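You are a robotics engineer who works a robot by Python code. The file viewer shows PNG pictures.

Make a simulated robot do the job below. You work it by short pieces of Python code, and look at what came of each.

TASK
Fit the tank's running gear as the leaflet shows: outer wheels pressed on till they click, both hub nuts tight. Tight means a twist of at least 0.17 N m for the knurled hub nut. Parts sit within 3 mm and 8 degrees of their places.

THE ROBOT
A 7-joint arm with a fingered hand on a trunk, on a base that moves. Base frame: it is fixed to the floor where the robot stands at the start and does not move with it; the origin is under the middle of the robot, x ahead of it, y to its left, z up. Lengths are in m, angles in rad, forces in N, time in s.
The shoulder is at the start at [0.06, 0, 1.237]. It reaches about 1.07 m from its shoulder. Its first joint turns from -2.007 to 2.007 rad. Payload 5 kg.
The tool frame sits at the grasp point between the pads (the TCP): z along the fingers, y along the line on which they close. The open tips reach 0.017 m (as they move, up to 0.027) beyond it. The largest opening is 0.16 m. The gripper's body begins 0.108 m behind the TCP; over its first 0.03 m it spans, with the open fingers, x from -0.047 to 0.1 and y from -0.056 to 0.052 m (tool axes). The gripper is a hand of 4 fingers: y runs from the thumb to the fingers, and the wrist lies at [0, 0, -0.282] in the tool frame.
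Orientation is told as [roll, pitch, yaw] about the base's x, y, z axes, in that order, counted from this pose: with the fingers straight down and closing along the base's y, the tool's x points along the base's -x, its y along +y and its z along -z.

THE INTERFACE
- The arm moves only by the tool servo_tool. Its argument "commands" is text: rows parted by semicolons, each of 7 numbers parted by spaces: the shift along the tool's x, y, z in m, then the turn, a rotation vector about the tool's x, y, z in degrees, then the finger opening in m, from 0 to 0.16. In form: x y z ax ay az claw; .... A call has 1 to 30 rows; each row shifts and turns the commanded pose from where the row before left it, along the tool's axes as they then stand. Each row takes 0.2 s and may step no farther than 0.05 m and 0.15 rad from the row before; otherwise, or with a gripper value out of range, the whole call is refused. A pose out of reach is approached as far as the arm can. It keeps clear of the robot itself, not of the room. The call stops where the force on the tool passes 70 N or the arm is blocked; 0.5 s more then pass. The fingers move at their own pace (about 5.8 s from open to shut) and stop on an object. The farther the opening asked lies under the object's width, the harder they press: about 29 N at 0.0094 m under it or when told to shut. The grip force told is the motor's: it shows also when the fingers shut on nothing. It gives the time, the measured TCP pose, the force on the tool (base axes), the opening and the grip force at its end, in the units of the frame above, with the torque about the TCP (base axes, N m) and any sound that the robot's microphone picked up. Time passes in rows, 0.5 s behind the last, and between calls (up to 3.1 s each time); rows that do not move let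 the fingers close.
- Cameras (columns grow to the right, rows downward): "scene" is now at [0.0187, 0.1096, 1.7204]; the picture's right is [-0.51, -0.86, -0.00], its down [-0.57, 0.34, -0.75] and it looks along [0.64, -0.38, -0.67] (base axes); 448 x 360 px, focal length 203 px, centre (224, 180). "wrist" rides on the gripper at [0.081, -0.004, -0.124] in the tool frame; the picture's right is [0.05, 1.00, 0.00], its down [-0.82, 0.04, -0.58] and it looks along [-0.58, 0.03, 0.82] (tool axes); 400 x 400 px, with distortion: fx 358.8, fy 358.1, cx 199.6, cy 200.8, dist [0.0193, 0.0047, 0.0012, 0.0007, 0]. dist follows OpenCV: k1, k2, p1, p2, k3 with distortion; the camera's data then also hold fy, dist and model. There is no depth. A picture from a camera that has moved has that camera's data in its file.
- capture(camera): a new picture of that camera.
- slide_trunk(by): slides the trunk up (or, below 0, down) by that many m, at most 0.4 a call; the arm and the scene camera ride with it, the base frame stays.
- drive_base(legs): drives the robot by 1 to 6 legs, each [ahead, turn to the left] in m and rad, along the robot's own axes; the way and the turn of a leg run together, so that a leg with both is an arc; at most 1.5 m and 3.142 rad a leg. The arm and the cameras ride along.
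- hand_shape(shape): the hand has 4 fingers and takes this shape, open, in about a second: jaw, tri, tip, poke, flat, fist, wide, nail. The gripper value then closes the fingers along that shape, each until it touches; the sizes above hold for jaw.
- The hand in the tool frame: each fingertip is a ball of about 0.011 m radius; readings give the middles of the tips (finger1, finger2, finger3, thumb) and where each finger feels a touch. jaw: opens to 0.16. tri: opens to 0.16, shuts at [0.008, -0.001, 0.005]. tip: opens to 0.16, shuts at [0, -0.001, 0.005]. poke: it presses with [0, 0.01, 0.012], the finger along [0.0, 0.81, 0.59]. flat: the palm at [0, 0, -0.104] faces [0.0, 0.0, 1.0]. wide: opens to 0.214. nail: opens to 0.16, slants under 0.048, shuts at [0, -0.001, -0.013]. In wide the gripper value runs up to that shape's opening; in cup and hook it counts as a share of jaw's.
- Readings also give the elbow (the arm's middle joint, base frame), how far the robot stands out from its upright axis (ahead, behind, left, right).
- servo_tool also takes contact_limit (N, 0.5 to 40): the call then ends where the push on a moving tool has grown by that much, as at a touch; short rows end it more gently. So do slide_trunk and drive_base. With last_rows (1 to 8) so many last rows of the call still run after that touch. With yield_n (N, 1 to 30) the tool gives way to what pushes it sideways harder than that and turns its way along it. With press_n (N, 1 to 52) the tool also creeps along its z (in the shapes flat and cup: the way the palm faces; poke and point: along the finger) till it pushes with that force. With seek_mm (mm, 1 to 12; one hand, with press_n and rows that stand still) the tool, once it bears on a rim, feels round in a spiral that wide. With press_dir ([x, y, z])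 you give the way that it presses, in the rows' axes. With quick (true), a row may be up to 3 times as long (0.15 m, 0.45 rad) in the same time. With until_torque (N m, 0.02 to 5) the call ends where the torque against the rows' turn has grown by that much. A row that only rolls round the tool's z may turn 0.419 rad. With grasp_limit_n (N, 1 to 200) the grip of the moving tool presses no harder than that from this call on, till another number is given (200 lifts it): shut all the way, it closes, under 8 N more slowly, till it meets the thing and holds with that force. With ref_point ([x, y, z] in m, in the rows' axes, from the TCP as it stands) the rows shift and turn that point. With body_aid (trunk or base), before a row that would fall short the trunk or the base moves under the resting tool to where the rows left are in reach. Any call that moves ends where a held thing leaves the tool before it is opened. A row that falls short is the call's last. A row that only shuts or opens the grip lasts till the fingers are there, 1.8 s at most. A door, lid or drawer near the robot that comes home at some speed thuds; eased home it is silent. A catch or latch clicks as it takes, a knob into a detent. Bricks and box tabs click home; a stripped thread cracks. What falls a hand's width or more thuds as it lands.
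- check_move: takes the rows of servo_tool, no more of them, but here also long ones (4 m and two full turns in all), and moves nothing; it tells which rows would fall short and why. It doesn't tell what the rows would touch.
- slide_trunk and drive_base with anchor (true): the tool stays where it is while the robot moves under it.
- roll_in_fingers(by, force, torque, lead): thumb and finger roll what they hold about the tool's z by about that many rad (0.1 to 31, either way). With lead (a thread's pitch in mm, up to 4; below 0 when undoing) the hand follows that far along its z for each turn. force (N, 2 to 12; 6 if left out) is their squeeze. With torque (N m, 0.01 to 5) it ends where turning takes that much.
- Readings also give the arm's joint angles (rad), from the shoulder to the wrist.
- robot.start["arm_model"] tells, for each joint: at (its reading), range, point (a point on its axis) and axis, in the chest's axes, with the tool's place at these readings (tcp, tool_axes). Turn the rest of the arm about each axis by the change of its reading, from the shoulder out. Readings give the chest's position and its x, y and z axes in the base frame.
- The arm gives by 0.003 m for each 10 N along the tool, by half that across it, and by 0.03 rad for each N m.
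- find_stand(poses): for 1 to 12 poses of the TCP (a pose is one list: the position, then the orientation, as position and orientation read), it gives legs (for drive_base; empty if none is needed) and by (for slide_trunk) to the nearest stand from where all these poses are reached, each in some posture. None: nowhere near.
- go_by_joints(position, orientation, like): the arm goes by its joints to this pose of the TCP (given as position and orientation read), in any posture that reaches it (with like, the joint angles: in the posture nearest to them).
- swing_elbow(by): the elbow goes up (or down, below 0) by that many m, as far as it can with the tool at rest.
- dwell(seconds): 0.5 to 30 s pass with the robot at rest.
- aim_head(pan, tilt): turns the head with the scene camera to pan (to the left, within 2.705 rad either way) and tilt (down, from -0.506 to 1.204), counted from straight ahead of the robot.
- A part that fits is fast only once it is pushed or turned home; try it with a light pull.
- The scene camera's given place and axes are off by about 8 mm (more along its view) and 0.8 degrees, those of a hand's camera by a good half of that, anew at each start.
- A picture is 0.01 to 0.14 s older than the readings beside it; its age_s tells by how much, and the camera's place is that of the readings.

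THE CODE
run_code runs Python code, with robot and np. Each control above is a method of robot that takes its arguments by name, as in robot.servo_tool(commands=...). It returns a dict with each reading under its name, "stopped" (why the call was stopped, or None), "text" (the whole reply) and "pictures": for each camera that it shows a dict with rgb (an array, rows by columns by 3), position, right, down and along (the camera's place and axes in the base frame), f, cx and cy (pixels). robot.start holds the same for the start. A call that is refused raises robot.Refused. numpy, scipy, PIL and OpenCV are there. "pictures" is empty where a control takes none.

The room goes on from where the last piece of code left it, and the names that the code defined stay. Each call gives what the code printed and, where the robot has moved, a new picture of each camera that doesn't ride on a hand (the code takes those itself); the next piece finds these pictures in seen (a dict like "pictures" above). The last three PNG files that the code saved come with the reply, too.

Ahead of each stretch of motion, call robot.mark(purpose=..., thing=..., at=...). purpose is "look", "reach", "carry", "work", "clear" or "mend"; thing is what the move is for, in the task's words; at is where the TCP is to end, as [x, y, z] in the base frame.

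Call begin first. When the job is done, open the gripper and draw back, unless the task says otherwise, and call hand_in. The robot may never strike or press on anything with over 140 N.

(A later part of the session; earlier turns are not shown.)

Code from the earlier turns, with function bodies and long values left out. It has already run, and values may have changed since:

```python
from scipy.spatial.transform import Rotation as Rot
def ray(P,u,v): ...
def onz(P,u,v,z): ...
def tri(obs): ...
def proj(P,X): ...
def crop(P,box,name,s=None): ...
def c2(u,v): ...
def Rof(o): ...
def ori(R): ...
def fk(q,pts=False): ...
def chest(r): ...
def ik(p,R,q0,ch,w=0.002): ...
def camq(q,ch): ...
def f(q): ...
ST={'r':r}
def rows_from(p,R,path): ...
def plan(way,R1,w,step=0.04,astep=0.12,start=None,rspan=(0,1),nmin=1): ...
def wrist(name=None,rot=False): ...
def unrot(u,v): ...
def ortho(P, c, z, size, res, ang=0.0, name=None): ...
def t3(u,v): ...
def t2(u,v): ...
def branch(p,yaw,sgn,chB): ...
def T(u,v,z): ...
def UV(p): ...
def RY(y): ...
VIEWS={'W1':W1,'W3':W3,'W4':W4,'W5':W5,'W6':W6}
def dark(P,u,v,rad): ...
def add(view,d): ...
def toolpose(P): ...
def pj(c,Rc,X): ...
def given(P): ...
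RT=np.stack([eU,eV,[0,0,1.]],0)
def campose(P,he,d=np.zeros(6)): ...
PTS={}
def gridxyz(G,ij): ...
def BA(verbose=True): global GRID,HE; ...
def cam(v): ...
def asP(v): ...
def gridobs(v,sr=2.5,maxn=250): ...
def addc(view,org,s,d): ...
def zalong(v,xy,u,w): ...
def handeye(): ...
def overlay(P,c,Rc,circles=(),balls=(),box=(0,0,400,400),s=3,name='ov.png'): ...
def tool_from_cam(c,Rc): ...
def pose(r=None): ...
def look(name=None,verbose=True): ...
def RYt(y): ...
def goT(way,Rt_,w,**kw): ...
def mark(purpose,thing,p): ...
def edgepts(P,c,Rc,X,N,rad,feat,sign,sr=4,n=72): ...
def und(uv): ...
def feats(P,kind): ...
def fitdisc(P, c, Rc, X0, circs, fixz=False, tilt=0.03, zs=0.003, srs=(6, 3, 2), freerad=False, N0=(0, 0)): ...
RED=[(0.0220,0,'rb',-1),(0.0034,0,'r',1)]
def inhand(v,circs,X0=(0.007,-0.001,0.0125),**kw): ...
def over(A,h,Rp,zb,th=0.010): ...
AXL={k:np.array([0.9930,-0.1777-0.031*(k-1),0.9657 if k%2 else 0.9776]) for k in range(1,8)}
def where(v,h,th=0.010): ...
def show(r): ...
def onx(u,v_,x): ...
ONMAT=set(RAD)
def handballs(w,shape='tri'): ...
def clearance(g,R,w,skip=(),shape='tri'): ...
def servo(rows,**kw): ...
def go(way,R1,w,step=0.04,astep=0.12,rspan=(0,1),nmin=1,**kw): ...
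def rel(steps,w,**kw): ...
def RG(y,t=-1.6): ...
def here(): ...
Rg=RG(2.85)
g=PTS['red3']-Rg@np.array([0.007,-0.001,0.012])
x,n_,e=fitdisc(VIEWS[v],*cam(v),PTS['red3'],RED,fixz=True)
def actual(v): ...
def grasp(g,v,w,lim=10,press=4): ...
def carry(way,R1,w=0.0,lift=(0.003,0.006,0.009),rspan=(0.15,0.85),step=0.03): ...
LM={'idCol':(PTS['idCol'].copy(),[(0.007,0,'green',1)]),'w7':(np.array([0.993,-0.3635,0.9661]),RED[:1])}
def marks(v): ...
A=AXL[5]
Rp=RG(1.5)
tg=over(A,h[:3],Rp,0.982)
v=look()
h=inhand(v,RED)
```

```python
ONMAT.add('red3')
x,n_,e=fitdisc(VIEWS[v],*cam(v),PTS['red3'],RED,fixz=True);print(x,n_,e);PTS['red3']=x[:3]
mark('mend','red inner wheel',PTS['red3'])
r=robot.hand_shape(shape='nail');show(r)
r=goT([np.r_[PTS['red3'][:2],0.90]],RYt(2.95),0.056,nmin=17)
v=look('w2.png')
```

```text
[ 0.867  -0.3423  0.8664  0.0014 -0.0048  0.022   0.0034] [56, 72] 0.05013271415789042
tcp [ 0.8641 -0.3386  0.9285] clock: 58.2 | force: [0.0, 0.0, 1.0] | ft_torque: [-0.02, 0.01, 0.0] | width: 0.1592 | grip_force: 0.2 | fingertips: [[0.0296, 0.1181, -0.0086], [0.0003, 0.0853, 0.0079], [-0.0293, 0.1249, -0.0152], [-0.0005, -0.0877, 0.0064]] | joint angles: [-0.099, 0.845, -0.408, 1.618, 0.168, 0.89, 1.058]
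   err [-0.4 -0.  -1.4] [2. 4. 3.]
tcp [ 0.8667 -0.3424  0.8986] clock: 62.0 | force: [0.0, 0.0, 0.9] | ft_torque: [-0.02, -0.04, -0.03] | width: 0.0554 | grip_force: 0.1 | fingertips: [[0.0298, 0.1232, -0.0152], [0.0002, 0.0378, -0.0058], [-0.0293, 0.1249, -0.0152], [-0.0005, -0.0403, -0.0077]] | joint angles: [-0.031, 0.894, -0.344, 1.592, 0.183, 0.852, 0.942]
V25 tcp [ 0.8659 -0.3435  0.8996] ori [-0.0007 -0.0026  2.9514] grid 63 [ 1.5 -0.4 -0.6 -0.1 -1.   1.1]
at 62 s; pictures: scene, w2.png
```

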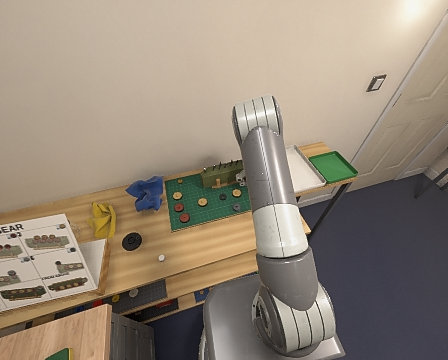

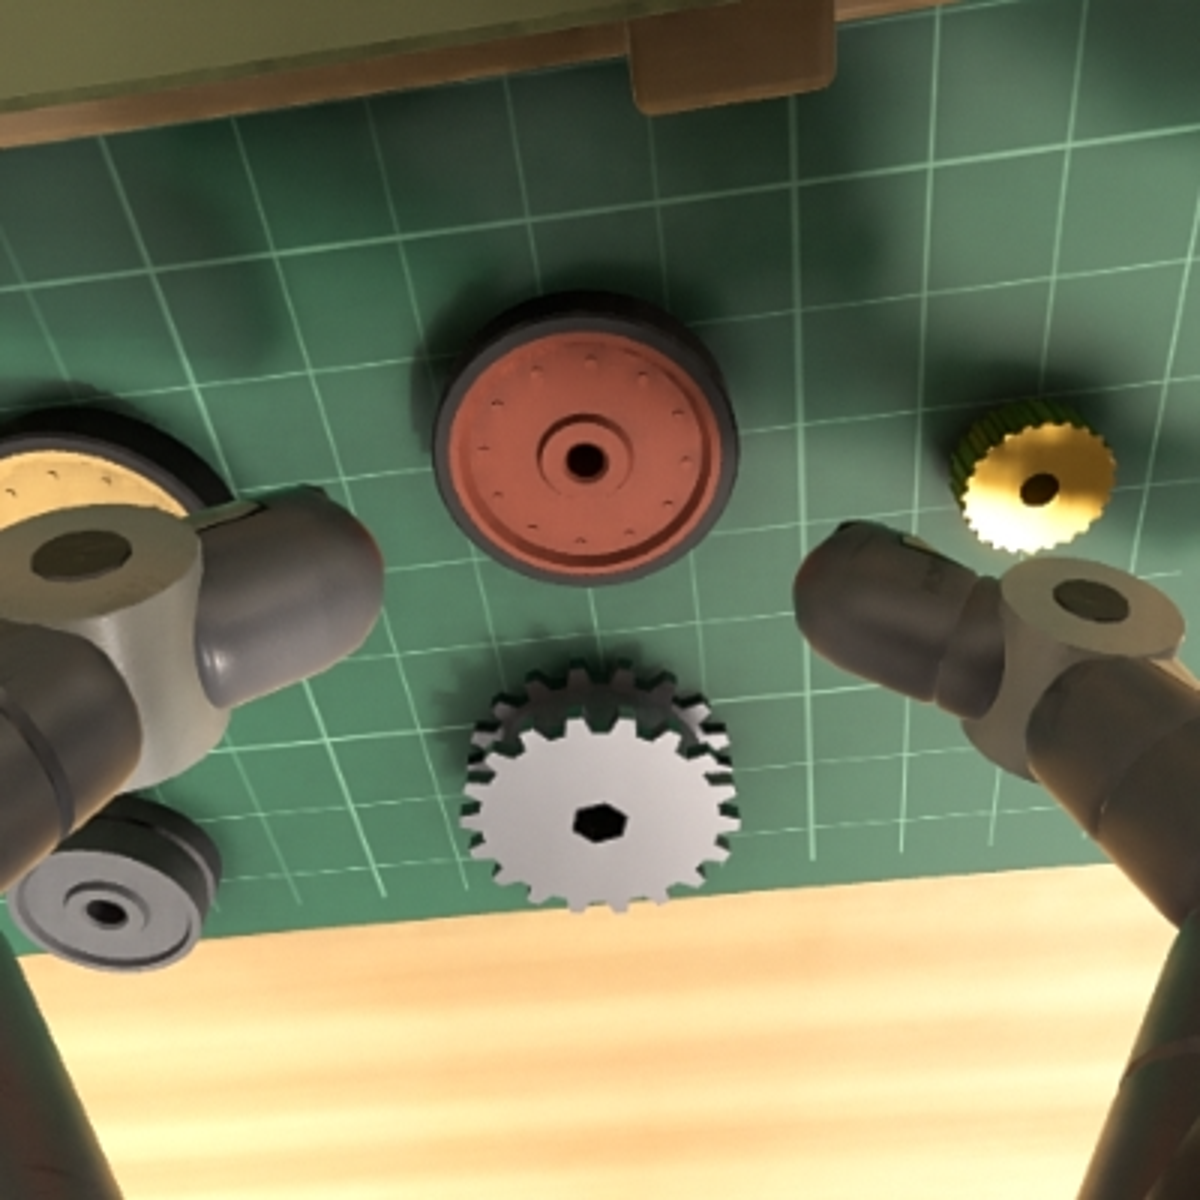

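```python
Rg=RG(2.6,0);g=PTS['red3']-Rg@np.array([0,-0.001,0]);g[2]=0.880
r=goT([g],Rg,0.0585,step=0.007)
v=look('w1.png');o=g-actual(v)[0]
r=rel([(o[0],o[1],-0.004)]+[(0,0,-0.002)]*7,0.0585,contact_limit=3)
v=look('w2.png')
```

```text
err [-0.8 -0.3 -0.4] [ 1. -3. -5.]
tcp [ 0.8657 -0.3435  0.8796] clock: 63.1 | force: [0.0, 0.5, 0.0] | ft_torque: [0.01, 0.0, -0.02] | width: 0.0576 | grip_force: 0.1 | fingertips: [[0.0298, 0.1232, -0.0152], [0.0011, 0.04, -0.0041], [-0.0293, 0.1249, -0.0152], [0.0006, -0.0429, -0.0058]] | joint angles: [-0.084, 0.946, -0.419, 1.592, 0.307, 0.838, 1.222]
V26 tcp [ 0.8649 -0.344   0.8795] ori [0.0004 0.0003 2.5945] grid 61 [ 0.4  0.4 -0.5  0.4 -1.   0.2]
   err [-1.3 -0.  -0. ] [ 2. -2. -0.]
tcp [ 0.8668 -0.3425  0.8696] clock: 65.0 | force: [-0.1, -0.5, 0.2] | ft_torque: [0.03, 0.03, -0.01] | width: 0.0584 | grip_force: 0.1 | fingertips: [[0.0298, 0.1232, -0.0152], [0.0011, 0.04, -0.0041], [-0.0293, 0.1249, -0.0152], [0.0006, -0.0408, -0.006]] | joint angles: [-0.08, 0.967, -0.41, 1.578, 0.318, 0.826, 1.222] | stopped in row 7: the force on the tool changed by as much as was asked; the commanded pose now lies on the row's line, as far along as the tool got
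V27 tcp [ 0.8675 -0.3425  0.8692] ori [-0.0017  0.0012  2.5982] grid 56 [ 0.5 -0.3  0.8  0.   0.1 -0.2]
at 65 s; pictures: scene, w1.png, w2.png
```

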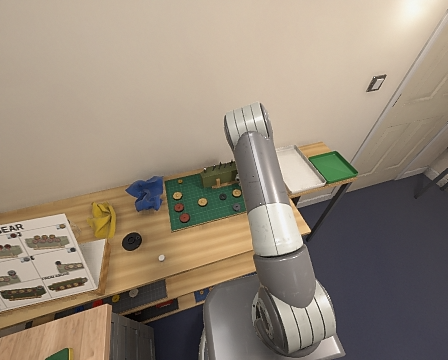

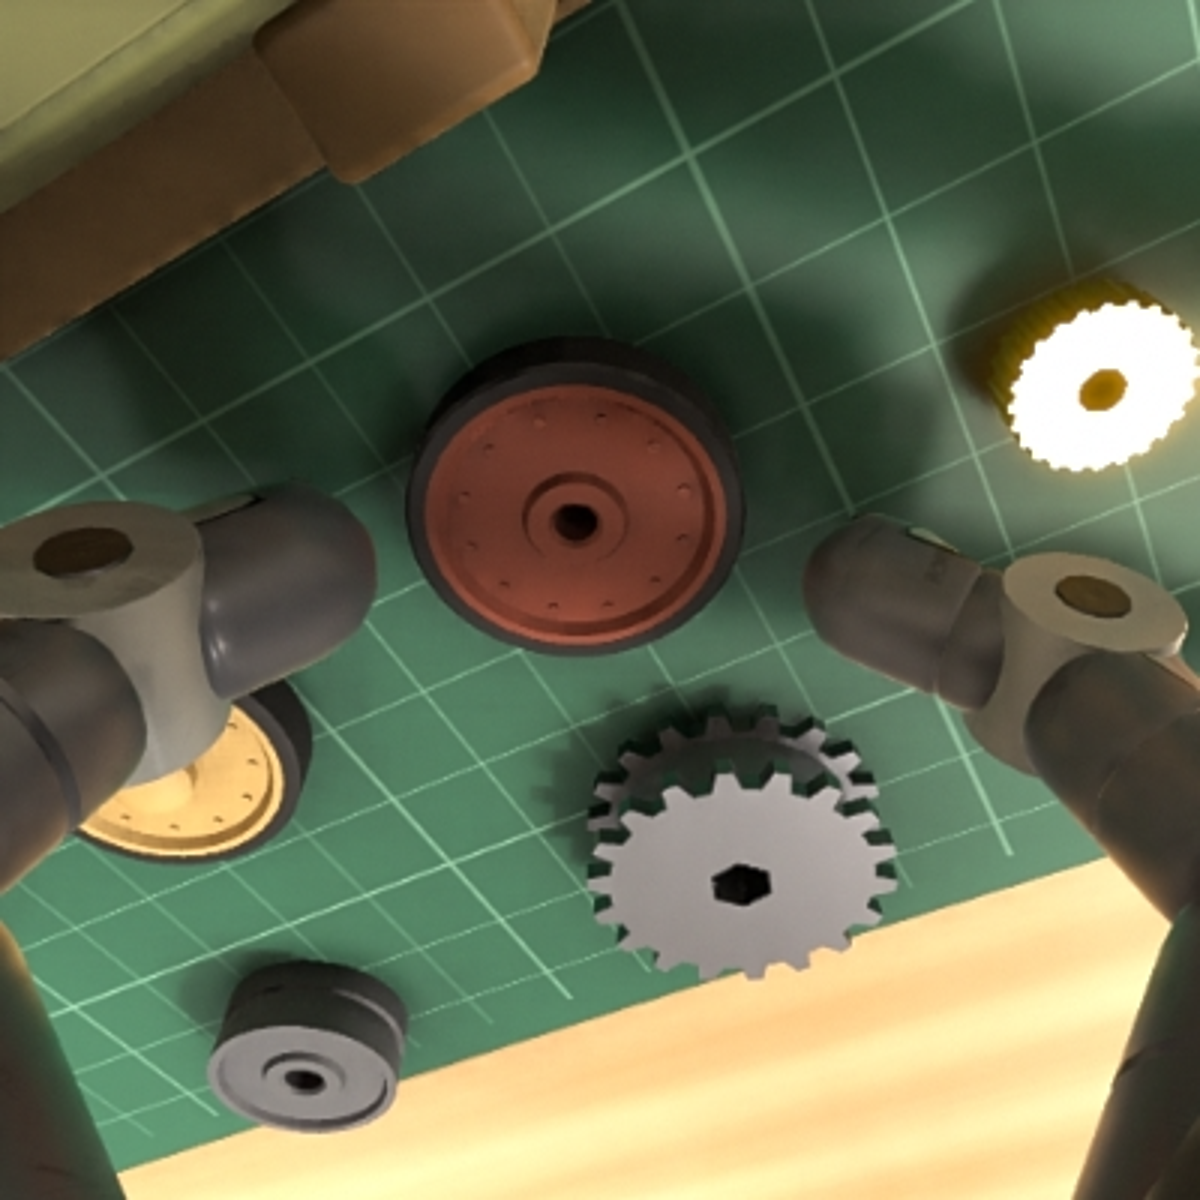

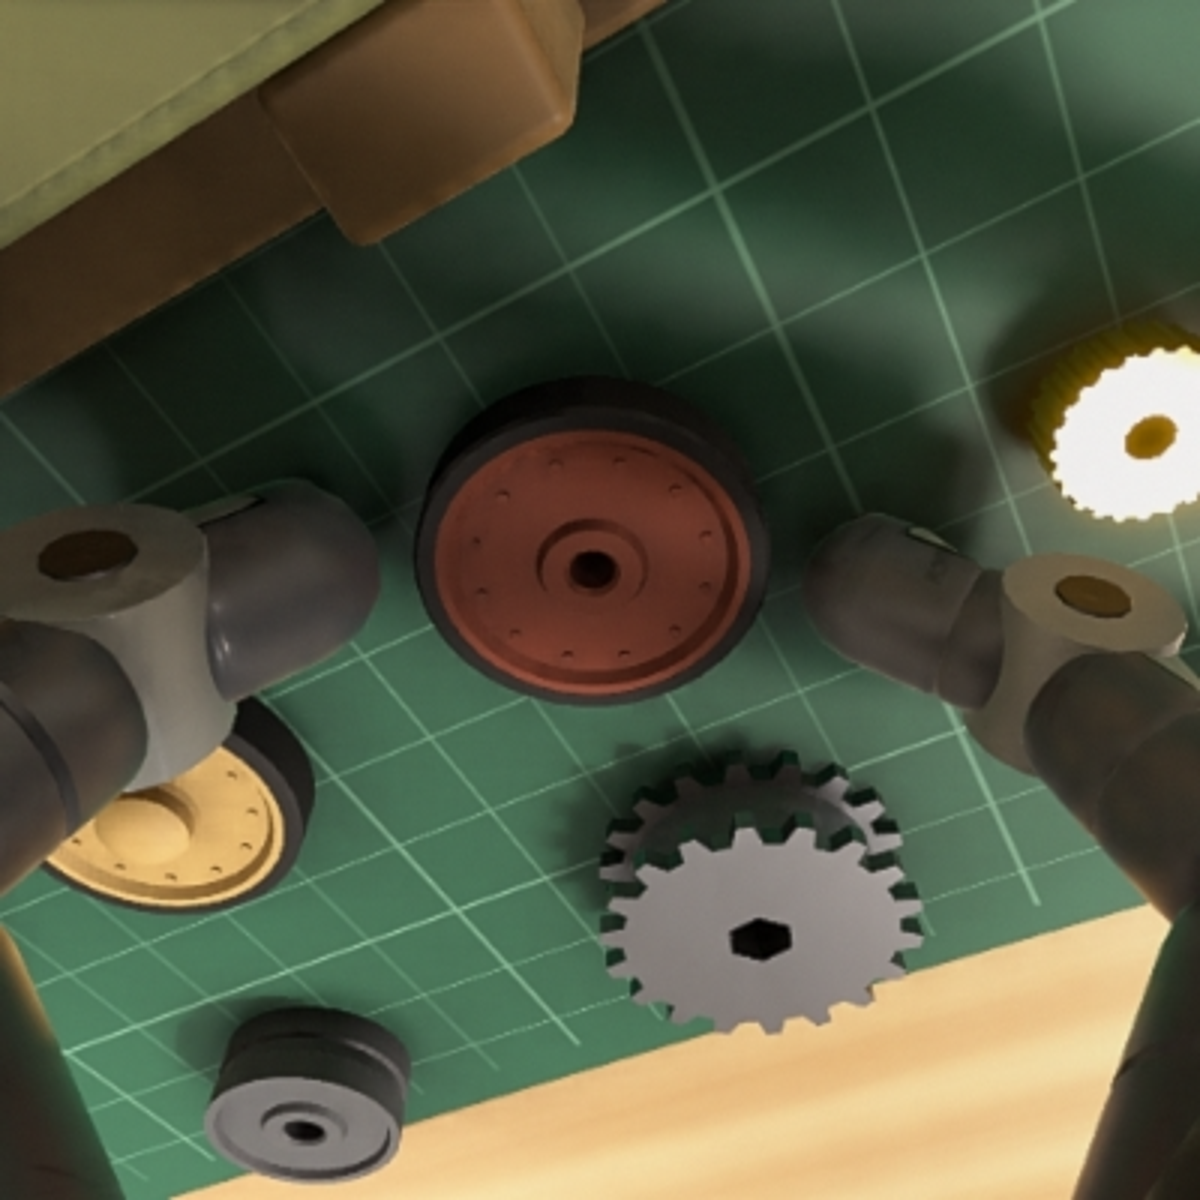

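```python
r=servo(['0 0 0.001 0 0 0 0.051']*3+['0 0 0 0 0 0 0.051']*3,press_n=3);show(r)
v=look('w1.png')
r=servo(['0 0 0 0 0 0 0']*2,grasp_limit_n=5,press_n=3);show(r)
v=look('w2.png');h=inhand(v,RED,(0,-0.001,-0.002))
```

```text
err [ 0.7 -2.1  0. ] [-10.   6.  -2.]
tcp [ 0.8686 -0.3446  0.8634] clock: 66.7 | force: [-1.2, -1.1, 2.5] | mean force: [-0.85, -0.77, 1.95] | ft_torque: [-0.28, 0.25, 0.01] | width: 0.0499 | grip_force: 0.7 | fingertips: [[0.0304, 0.1113, -0.004], [0.0, 0.033, -0.0103], [-0.0299, 0.1125, -0.0046], [0.0008, -0.0369, -0.0115]] | touch: [[0.0301, 0.111, 0.0053], [-0.0012, 0.0239, -0.0094], [-0.0305, 0.1119, 0.0044], [0.0008, -0.0251, -0.0098]] | joint angles: [-0.087, 0.983, -0.417, 1.571, 0.314, 0.819, 1.232]
V28 tcp [ 0.867  -0.3446  0.8638] ori [0.0113 0.0019 2.5967] grid 48 [ 0.5  0.3  0.2 -0.5 -0.4 -1.2]
   err [-1.3 -3.8  0. ] [-13.   9.  -1.]
tcp [ 0.8666 -0.3466  0.8643] clock: 67.9 | force: [-2.6, -4.2, 5.7] | mean force: [-1.99, -2.45, 5.23] | ft_torque: [-0.49, 0.46, -0.01] | width: 0.0465 | grip_force: 5.1 | fingertips: [[0.0303, 0.1085, -0.003], [-0.0007, 0.0324, -0.0109], [-0.0298, 0.1086, -0.0029], [0.0001, -0.0349, -0.0139]] | touch: [[0.0292, 0.1092, 0.0061], [-0.0002, 0.0234, -0.0086], [-0.03, 0.1092, 0.0055], [0.0011, -0.025, -0.0111]] | joint angles: [-0.091, 0.983, -0.422, 1.573, 0.311, 0.819, 1.236]
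V29 tcp [ 0.8656 -0.3464  0.8641] ori [0.0181 0.0026 2.5964] grid 45 [ 0.8  0.5 -0.5 -1.  -1.1  0.1]
in hand [-0.0006 -0.0009 -0.0047 -0.0315 -0.0405  0.022   0.0032] [69, 67] 0.102
at 68 s; pictures: scene, w1.png, w2.png
```

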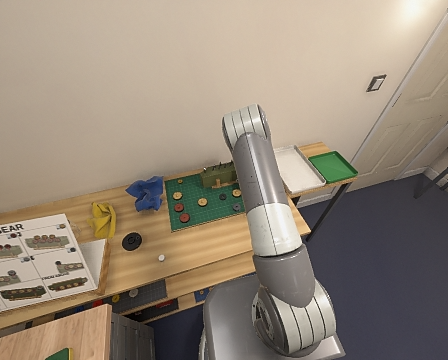

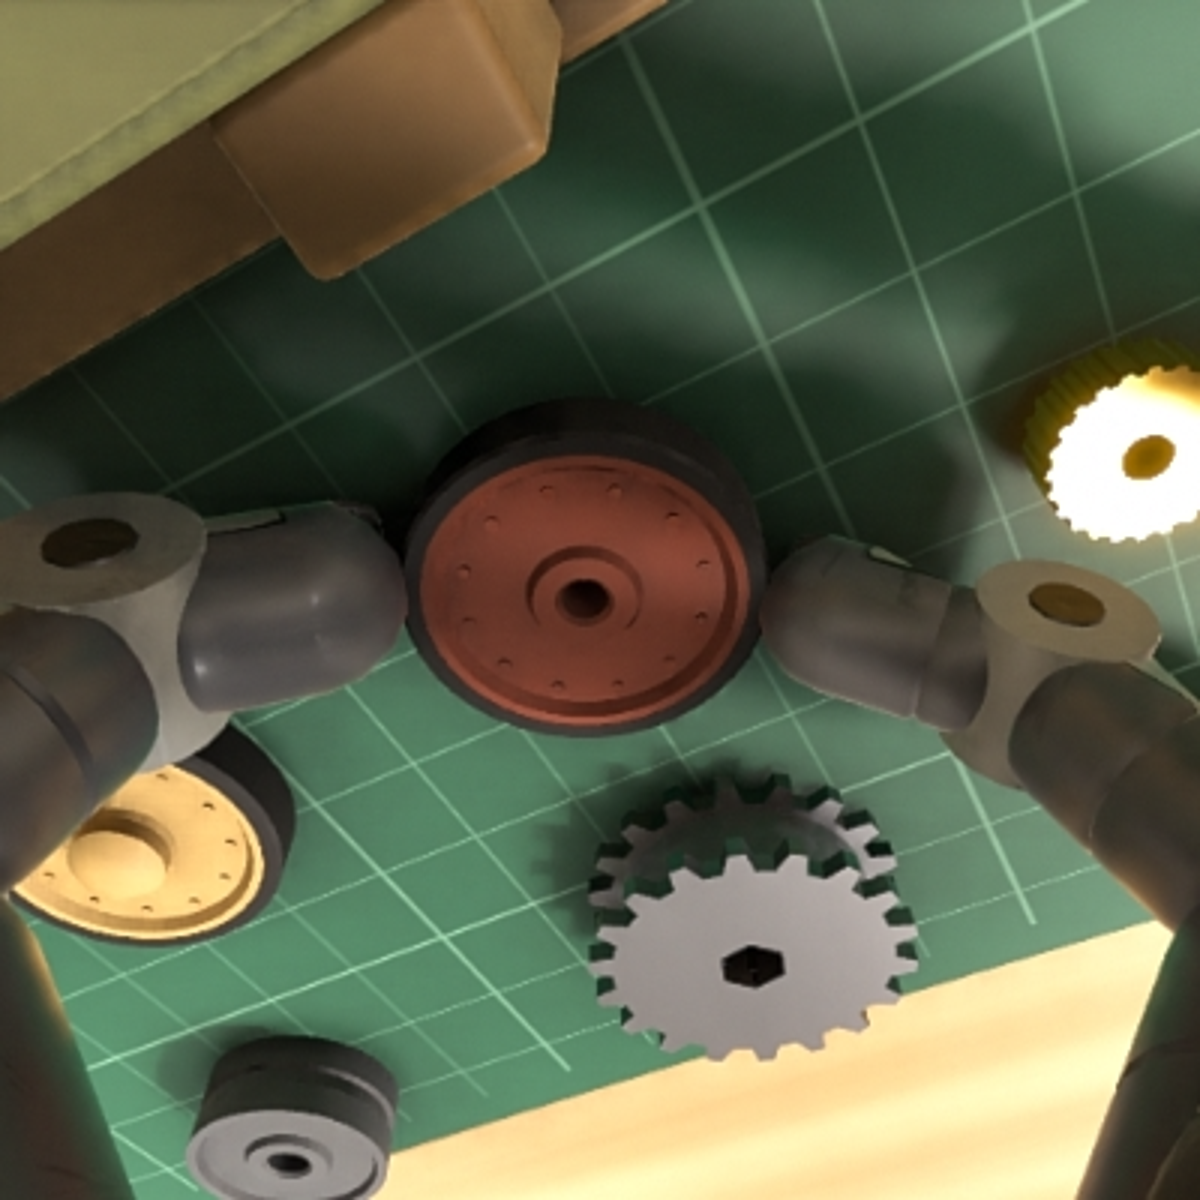

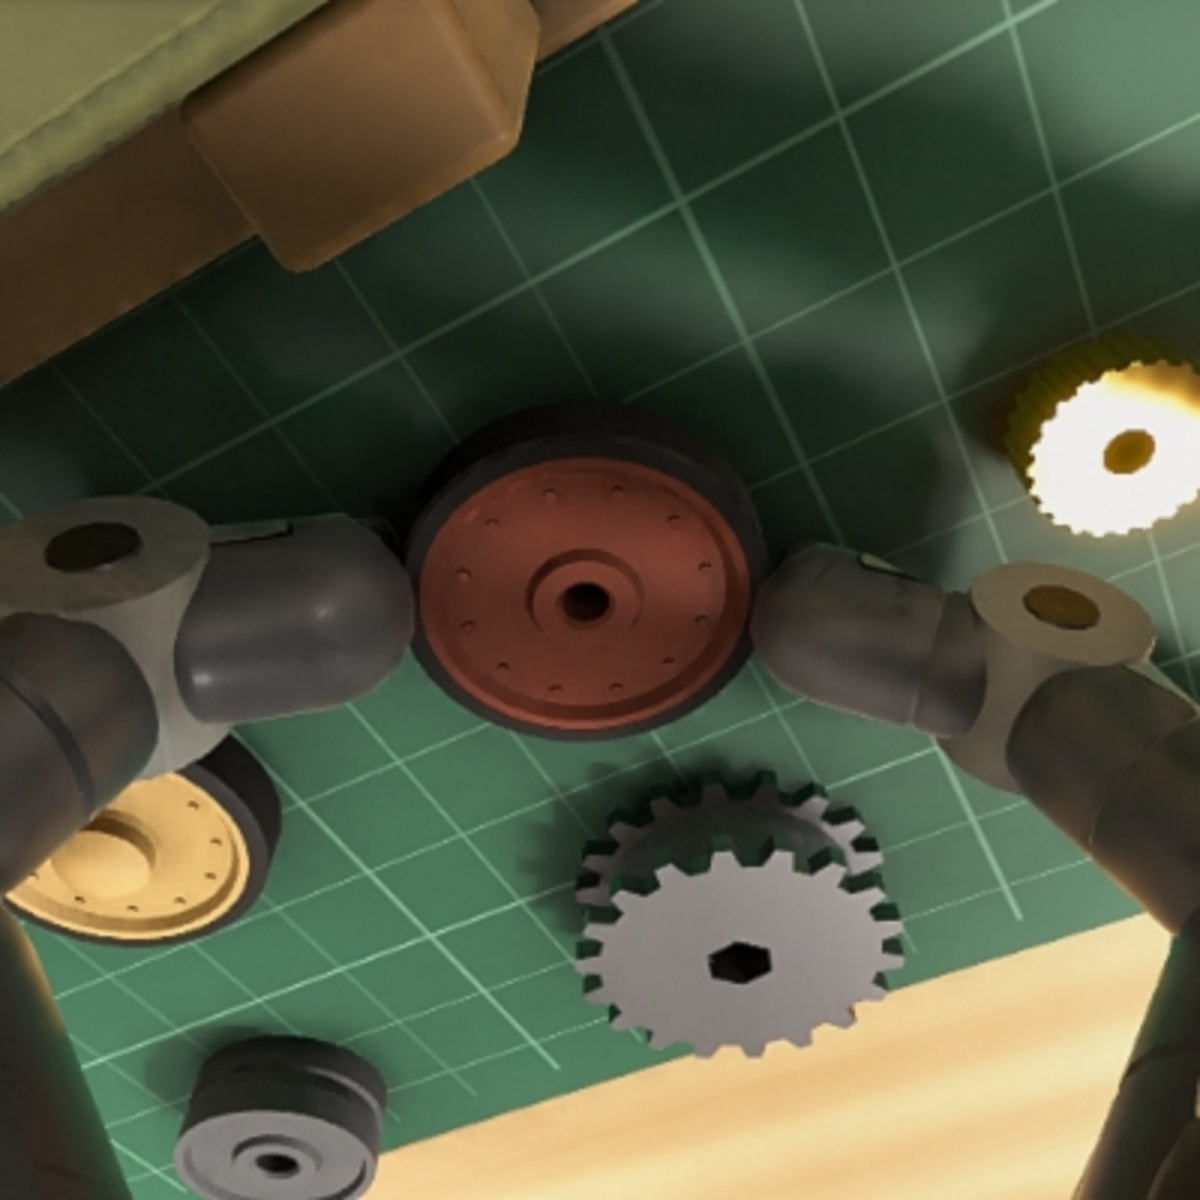

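```python
ONMAT.discard('red3')
mark('carry','red inner wheel',np.r_[AXL[5][:2],0.963])
r=rel([(0,0,0.004),(0,0,0.008),(0,0,0.008)],0.0)
v=look('w2.png');h=inhand(v,RED,h[:3],tilt=0.2)
```

```text
err [ 0.   0.9 -2.5] [ 3. -0. -2.]
tcp [ 0.8678 -0.3424  0.8818] clock: 69.0 | force: [0.6, -0.1, -0.4] | ft_torque: [-0.02, 0.01, 0.0] | width: 0.0465 | grip_force: 5.1 | fingertips: [[0.0302, 0.1001, 0.002], [-0.0007, 0.0324, -0.0109], [-0.0306, 0.0999, 0.0023], [0.0001, -0.0349, -0.0139]] | touch: [-, [0.0, 0.0244, -0.0084], -, [0.0015, -0.0245, -0.0115]] | joint angles: [-0.091, 0.946, -0.424, 1.585, 0.3, 0.848, 1.223]
V30 tcp [ 0.8667 -0.3426  0.882 ] ori [ 0.0035 -0.0007  2.5968] grid 48 [-0.3 -0.1 -0.3 -0.5 -0.   0.7]
in hand [-0.0005 -0.0009 -0.0047 -0.0321 -0.0407  0.022   0.0032] [70, 69] 0.107
at 69 s; pictures: scene, w2.png
```

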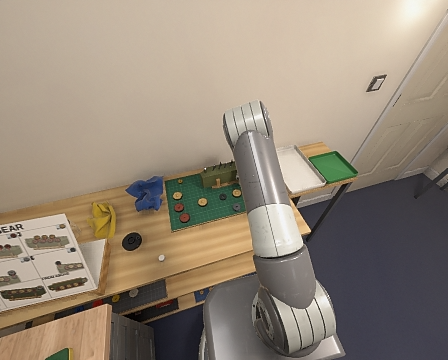

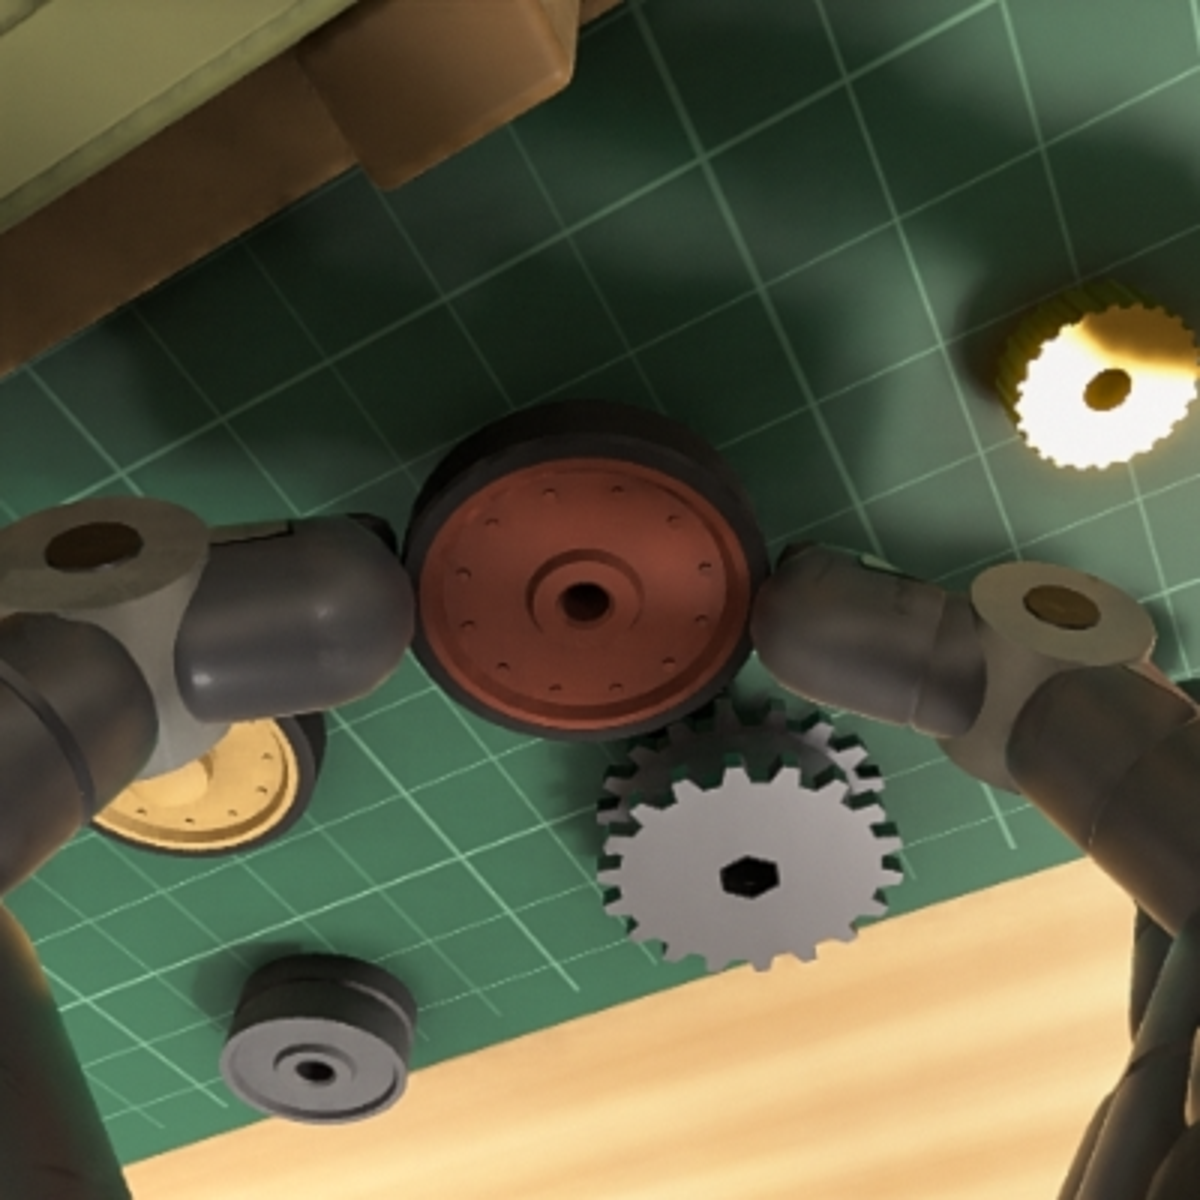

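```python
def nrm(h):
    N=np.array([h[3]+0.008,h[4],1.]);return N/np.linalg.norm(N)
def RP(y,h):
    N=nrm(h);a=np.cross(N,[0,0,1.]);return RYt(y)@Rot.from_rotvec(a/(np.linalg.norm(a)+1e-12)*np.arccos(N[2])).as_matrix()
def where(v,h,th=0.0105):
    a,Ra=actual(v);return a+Ra@(np.array(h[:3])+th*nrm(h))
def over(A,h,Rp,zb,th=0.0105): return np.array([A[0],A[1],zb+th])-Rp@np.array(h[:3])
def tiltw(v,h): return np.degrees(-(actual(v)[1]@nrm(h))[:2])
A=AXL[5];Rp=RP(1.65,h);tg=over(A,h,Rp,0.982)
r=carry([here()+[0.002,0.003,0.075],(0.925,-0.318,1.01),tg+[0,0,0.02],tg],Rp,lift=())
v=look();h=inhand(v,RED,h[:3],tilt=0.2);print('offset',(where(v,h)-A)*1000,tiltw(v,h));marks(v)
overlay(VIEWS[v],*cam(v),circles=[(AXL[k],0.003) for k in AXL],name='w2.png')
```

```text
err [ 0.7  0.1 -2.8] [ 4. -0. -3.]
tcp [ 0.9927 -0.3024  0.9851] clock: 72.4 | force: [0.3, -0.5, -0.3] | ft_torque: [0.03, 0.0, -0.02] | width: 0.0465 | grip_force: 4.6 | fingertips: [[0.0302, 0.1001, 0.002], [-0.0007, 0.0324, -0.0109], [-0.0306, 0.0999, 0.0023], [0.0001, -0.0349, -0.0139]] | touch: [-, [0.0002, 0.0234, -0.0089], -, [0.0009, -0.0256, -0.0111]] | joint angles: [-0.243, 1.129, -0.735, 1.019, 0.239, 1.466, 2.149]
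V31 tcp [ 0.9913 -0.3024  0.9855] ori [0.0396 0.0216 1.6479] grid 153 [-0.6 -0.2  0.3 -1.2 -0.8 -0.3]
in hand [-0.0005 -0.0009 -0.0046 -0.0335 -0.0407  0.022   0.0032] [67, 72] 0.078
offset [-0.6386  0.0288 13.8867] [-0.0443 -0.2248]
   w7 [0.23 0.28] 21.99 [44] 0.02
   c1 [-0.21  0.14] 7.26 [39] 0.13
   c3 [0.05 0.44] 7.03 [45] 0.11
at 72 s; pictures: scene, w2.png
```

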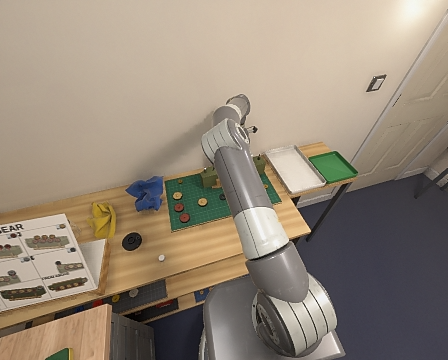

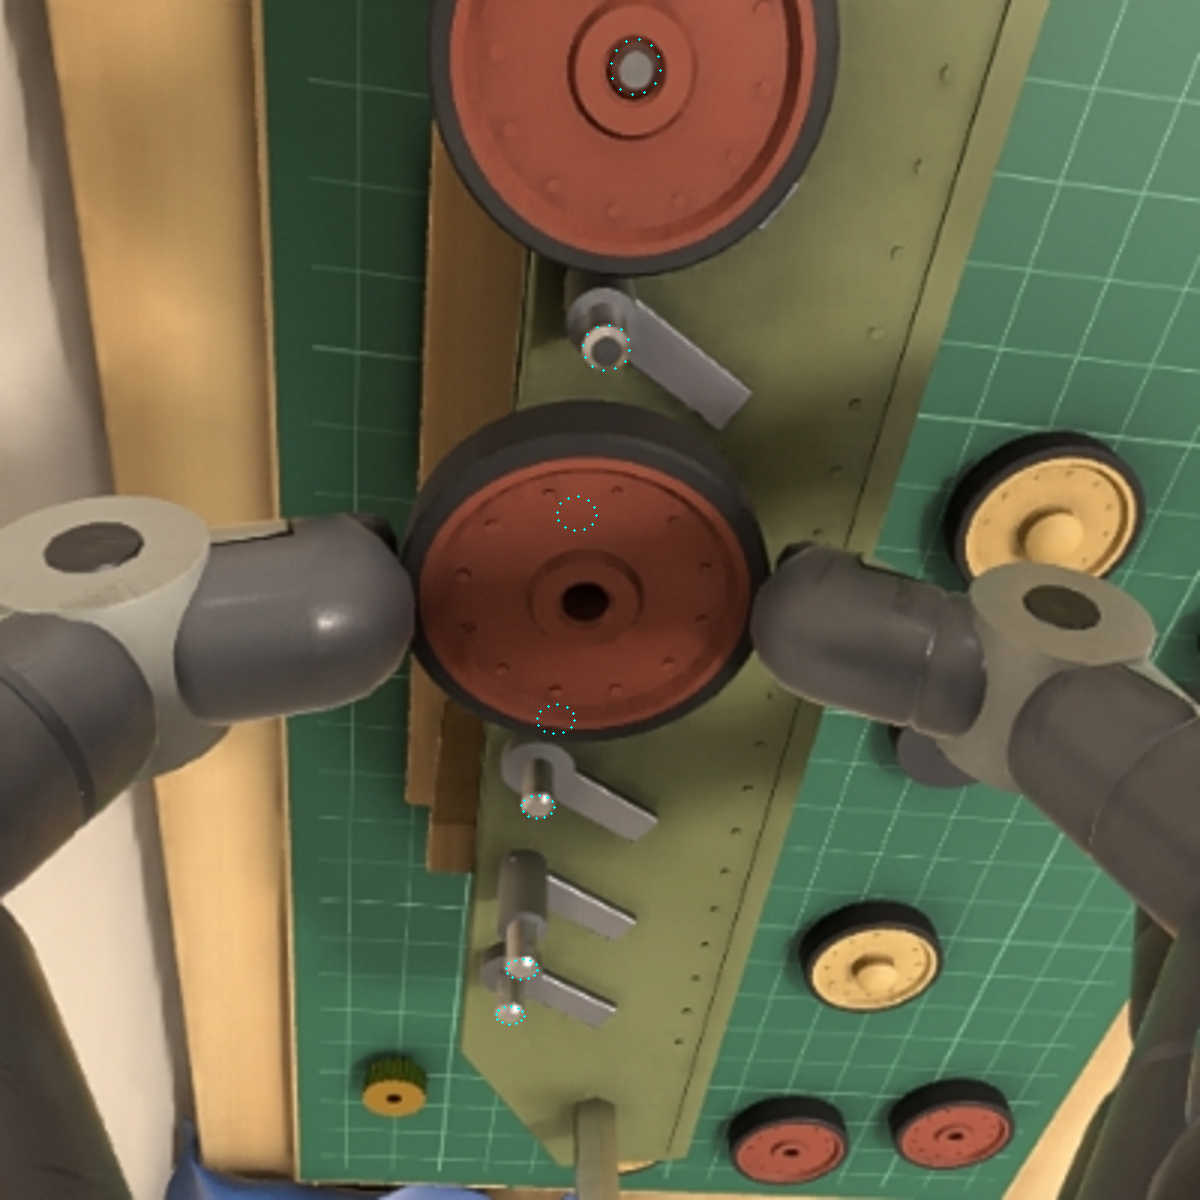

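```python
def settle(A,circs,th,gap=0.002,bias=(0,0.0003,0),lim=5,name=None,**kw):
    global v,h
    o=A+np.array(bias)+[0,0,gap]-where(v,h,th)
    r=rel([(o[0]*.7,o[1]*.7,o[2]*.3),(o[0]*.3,o[1]*.3,o[2]*.4),(0,0,o[2]*.3)],0.0,contact_limit=lim)
    v=look(name);h=inhand(v,circs,h[:3],tilt=0.2,N0=h[3:5],**kw);print('offset',(where(v,h,th)-A)*1000,tiltw(v,h));return r
def insert(A,circs,th,depth,bias=(0,0.0003,0),lim=6,name='w2.png',gain=0.7,**kw):
    global v,h
    o=A+np.array(bias)-[0,0,depth]-where(v,h,th);n=max(2,int(round(-o[2]/0.0018)))
    r=rel([(o[0]*gain,o[1]*gain,o[2]/n)]+[(0,0,o[2]/n)]*(n-1),0.0,contact_limit=lim)
    v=look(name);h=inhand(v,circs,h[:3],tilt=0.2,N0=h[3:5],**kw);print('offset',(where(v,h,th)-A)*1000,tiltw(v,h));return r
r=settle(A,RED,0.0105);marks(v)
if not r['stopped'] and np.linalg.norm((where(v,h)-A)[:2])<0.0013: r=insert(A,RED,0.0105,0.008)
```

```text
err [ 1.4  1.4 -0.4] [ 3. -0. -1.]
tcp [ 0.9941 -0.3008  0.9752] clock: 73.4 | force: [-0.1, -0.5, -0.4] | ft_torque: [0.02, 0.02, -0.02] | width: 0.0465 | grip_force: 4.8 | fingertips: [[0.0302, 0.1001, 0.002], [-0.0007, 0.0324, -0.0109], [-0.0306, 0.0999, 0.0023], [0.0001, -0.0349, -0.0139]] | touch: [-, [-0.0002, 0.0241, -0.0087], -, [0.001, -0.0247, -0.0111]] | joint angles: [-0.241, 1.147, -0.73, 1.016, 0.251, 1.449, 2.155]
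V32 tcp [ 0.9922 -0.3026  0.9741] ori [0.039  0.0219 1.6482] grid 139 [-0.8  0.9  0.8 -0.2 -0.7 -0. ]
in hand [-0.0005 -0.0009 -0.0047 -0.0332 -0.0395  0.022   0.0032] [67, 72] 0.074
offset [ 0.3146 -0.1759  2.5371] [-0.0132 -0.1905]
   w7 [0.18 0.23] 21.97 [46] 0.02
   c1 [-0.37  0.12] 7.45 [33] 0.09
   c3 [0.   0.26] 7.08 [48] 0.1
   err [-0.3  0.6 -2.2] [ 3. -0. -3.]
tcp [ 0.9924 -0.301   0.9628] clock: 74.9 | force: [1.2, -0.7, -0.6] | ft_torque: [0.02, -0.02, 0.02] | width: 0.0463 | grip_force: 5.1 | fingertips: [[0.0302, 0.1001, 0.002], [-0.0007, 0.0324, -0.0109], [-0.0306, 0.0999, 0.0023], [0.0001, -0.0349, -0.0139]] | touch: [-, [-0.0004, 0.0238, -0.009], -, [0.0014, -0.0246, -0.0111]] | joint angles: [-0.243, 1.159, -0.724, 1.023, 0.264, 1.428, 2.161]
V33 tcp [ 0.9916 -0.3015  0.9634] ori [0.0395 0.0217 1.6476] grid 124 [-0.3  0.3  0.7  0.1 -1.  -1. ]
in hand [-0.0005 -0.001  -0.0053  0.0051 -0.0415  0.022   0.0029] [67, 53] 0.066
offset [-0.2573  0.55   -7.5679] [-0.2647  1.9825]
at 75 s; pictures: scene, w2.png
```

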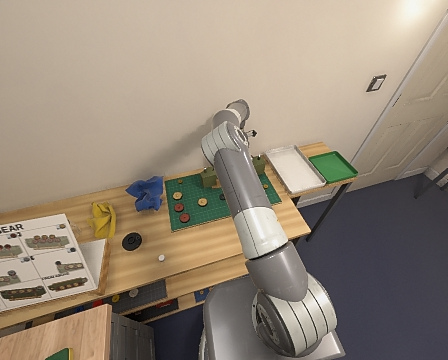

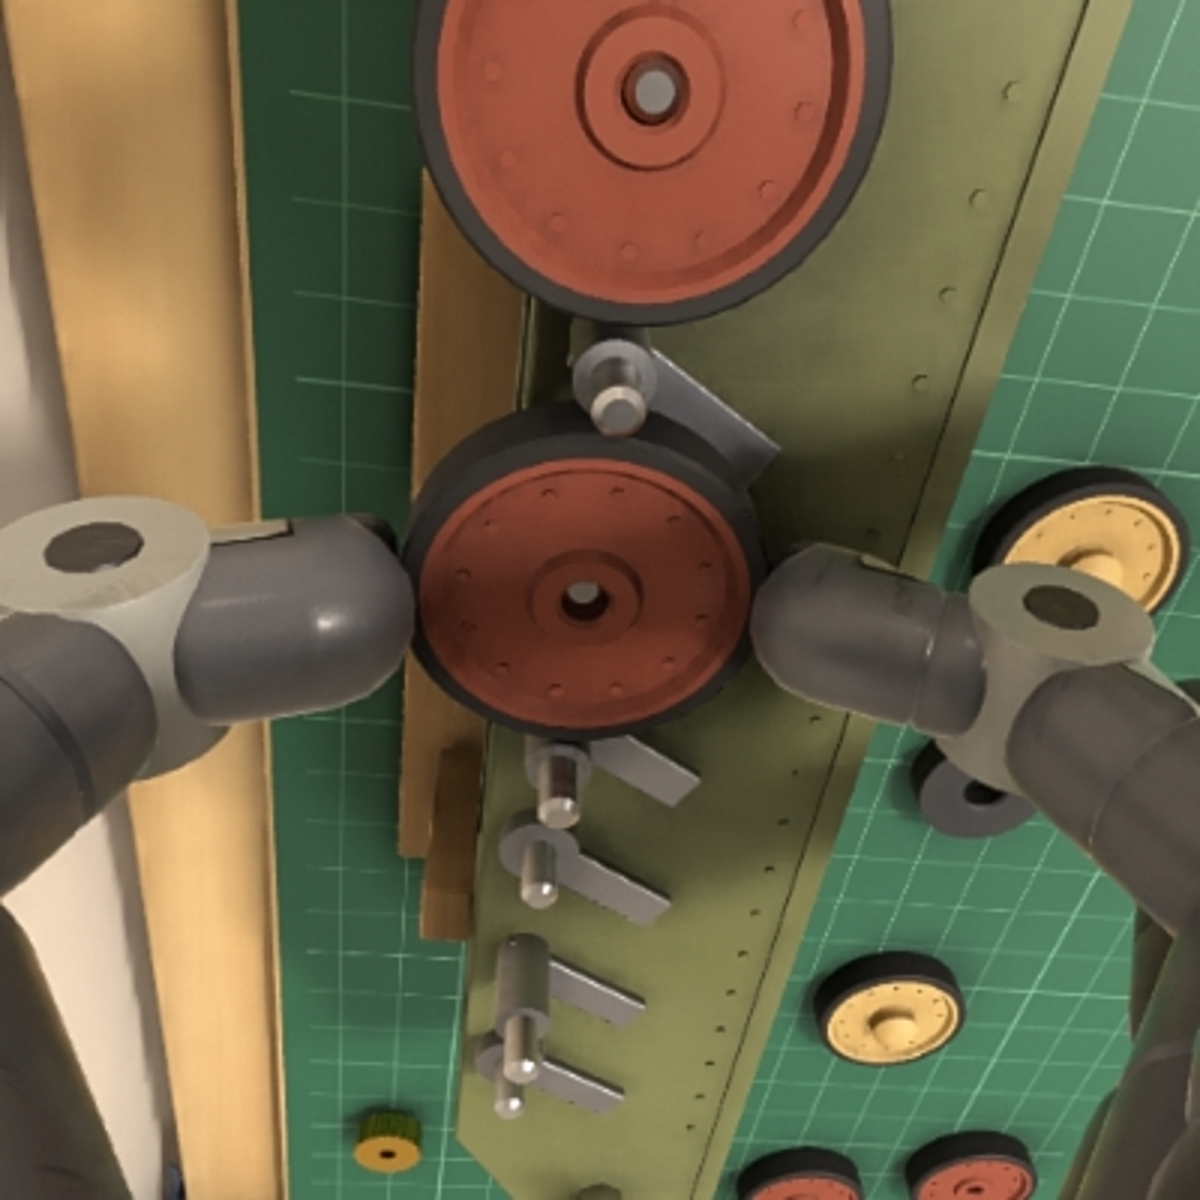

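```python
mark('clear','red inner wheel',here()+[0,0,0.03])
r=rel([(0,0,0),(0,0,0.001)],0.055)
v=look('w2.png');print(fitdisc(VIEWS[v],*cam(v),A+[0,0,0.001],RED,tilt=0.3,zs=0.01))
def handballs(w,shape='nail'):
    y=w/2
    B=[(0,y+.011,-.009,.012),(0,y+.031,-.019,.012),(0,y+.04,-.05,.014),(0,-y-.013,-.011,.014),(0,-y-.033,-.017,.016),(0,-y-.047,-.048,.018),(.09,0,-.124,.025)]
    for s in(-1,1):B+=[(.03*s,.124,-.015,.012),(.03*s,.105,-.004,.012),(.03*s,.10,-.03,.013)]
    return np.array(B)
def yawtable(ks,w=0.056,rng=np.arange(1.0,3.9,0.2)):
    for k in ks:
        out=[]
        for y in rng:
            R=RYt(y);g=PTS[k].copy();g[2]=0.862;c_=clearance(g,R,w,[k]);out.append('%.1f:%.0f %s'%(y,c_[0]*1000,c_[1]))
        print(k,out)
yawtable(['red2']);ONMAT.discard('red2');yawtable(['red1']);ONMAT.discard('red1');yawtable(['tan3','tan2']);ONMAT.discard('tan2');yawtable(['tan1']);ONMAT|={'red1','red2','tan2'}
```

```text
err [ 0.3  0.1 -1.4] [ 3. -0. -2.]
tcp [ 0.993  -0.3014  0.9643] clock: 76.4 | force: [-0.1, 0.3, -0.1] | ft_torque: [0.01, -0.01, -0.02] | width: 0.0549 | grip_force: 0.1 | fingertips: [[0.0299, 0.1224, -0.0141], [0.0, 0.0378, -0.0058], [-0.0301, 0.1252, -0.0133], [0.0003, -0.0402, -0.0091]] | joint angles: [-0.243, 1.157, -0.724, 1.023, 0.264, 1.428, 2.161]
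V34 tcp [ 0.9917 -0.3016  0.9643] ori [0.0382 0.0218 1.6474] grid 130 [-0.6  1.3  0.1 -1.1 -0.9  0.7]
(array([ 0.9927, -0.3015,  0.9662, -0.0018,  0.0023,  0.022 ,  0.0031]), [72, 45], np.float64(0.043017815360877135))
red2 ['1.0:11 red13', '1.2:1 red14', '1.4:-6 red14', '1.6:-9 red13', '1.8:-10 red13', '2.0:-9 red13', '2.2:-7 red14', '2.4:-0 red14', '2.6:10 red13', '2.8:18 red13', '3.0:11 tan211', '3.2:-11 tan211', '3.4:-12 tan211', '3.6:-12 tan211', '3.8:-12 tan28']
red1 ['1.0:-0 tan14', '1.2:-6 tan14', '1.4:-6 tan14', '1.6:-6 tan14', '1.8:-6 tan14', '2.0:-3 tan14', '2.2:-7 box4_5', '2.4:-13 box4_5', '2.6:-13 box4_5', '2.8:-12 tan211', '3.0:-12 tan211', '3.2:-12 tan28', '3.4:-12 tan28', '3.6:-12 tan28', '3.8:10 tan28']
tan3 ['1.0:-10 idler11', '1.2:-8 box0_5', '1.4:-12 box0_5', '1.6:-13 box0_5', '1.8:-11 box0_5', '2.0:-12 sprk11', '2.2:-12 sprk11', '2.4:-12 sprk11', '2.6:-12 sprk8', '2.8:-12 sprk8', '3.0:-8 sprk8', '3.2:-5 black4', '3.4:-5 box1_11', '3.6:-12 box0_10', '3.8:-13 box0_12']
tan2 ['1.0:0 box0_5', '1.2:-6 box0_5', '1.4:-8 box0_5', '1.6:5 box0_5', '1.8:20 box0_5', '2.0:30 box0_6', '2.2:18 box0_6', '2.4:10 box0_6', '2.6:-0 black11', '2.8:-12 black11', '3.0:-12 black11', '3.2:-5 black8', '3.4:-12 black8', '3.6:-12 black8', '3.8:-13 box0_12']
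tan1 ['1.0:12 nutL4', '1.2:7 nutL4', '1.4:8 nutL4', '1.6:15 nutL4', '1.8:22 box4_5', '2.0:8 box4_5', '2.2:-4 box4_5', '2.4:-13 box4_5', '2.6:-13 box4_5', '2.8:-16 box4_4', '3.0:-16 box4_4', '3.2:-16 box4_4', '3.4:-16 box4_4', '3.6:-14 box4_4', '3.8:-7 box4_4']
at 76 s; pictures: scene, w2.png
```

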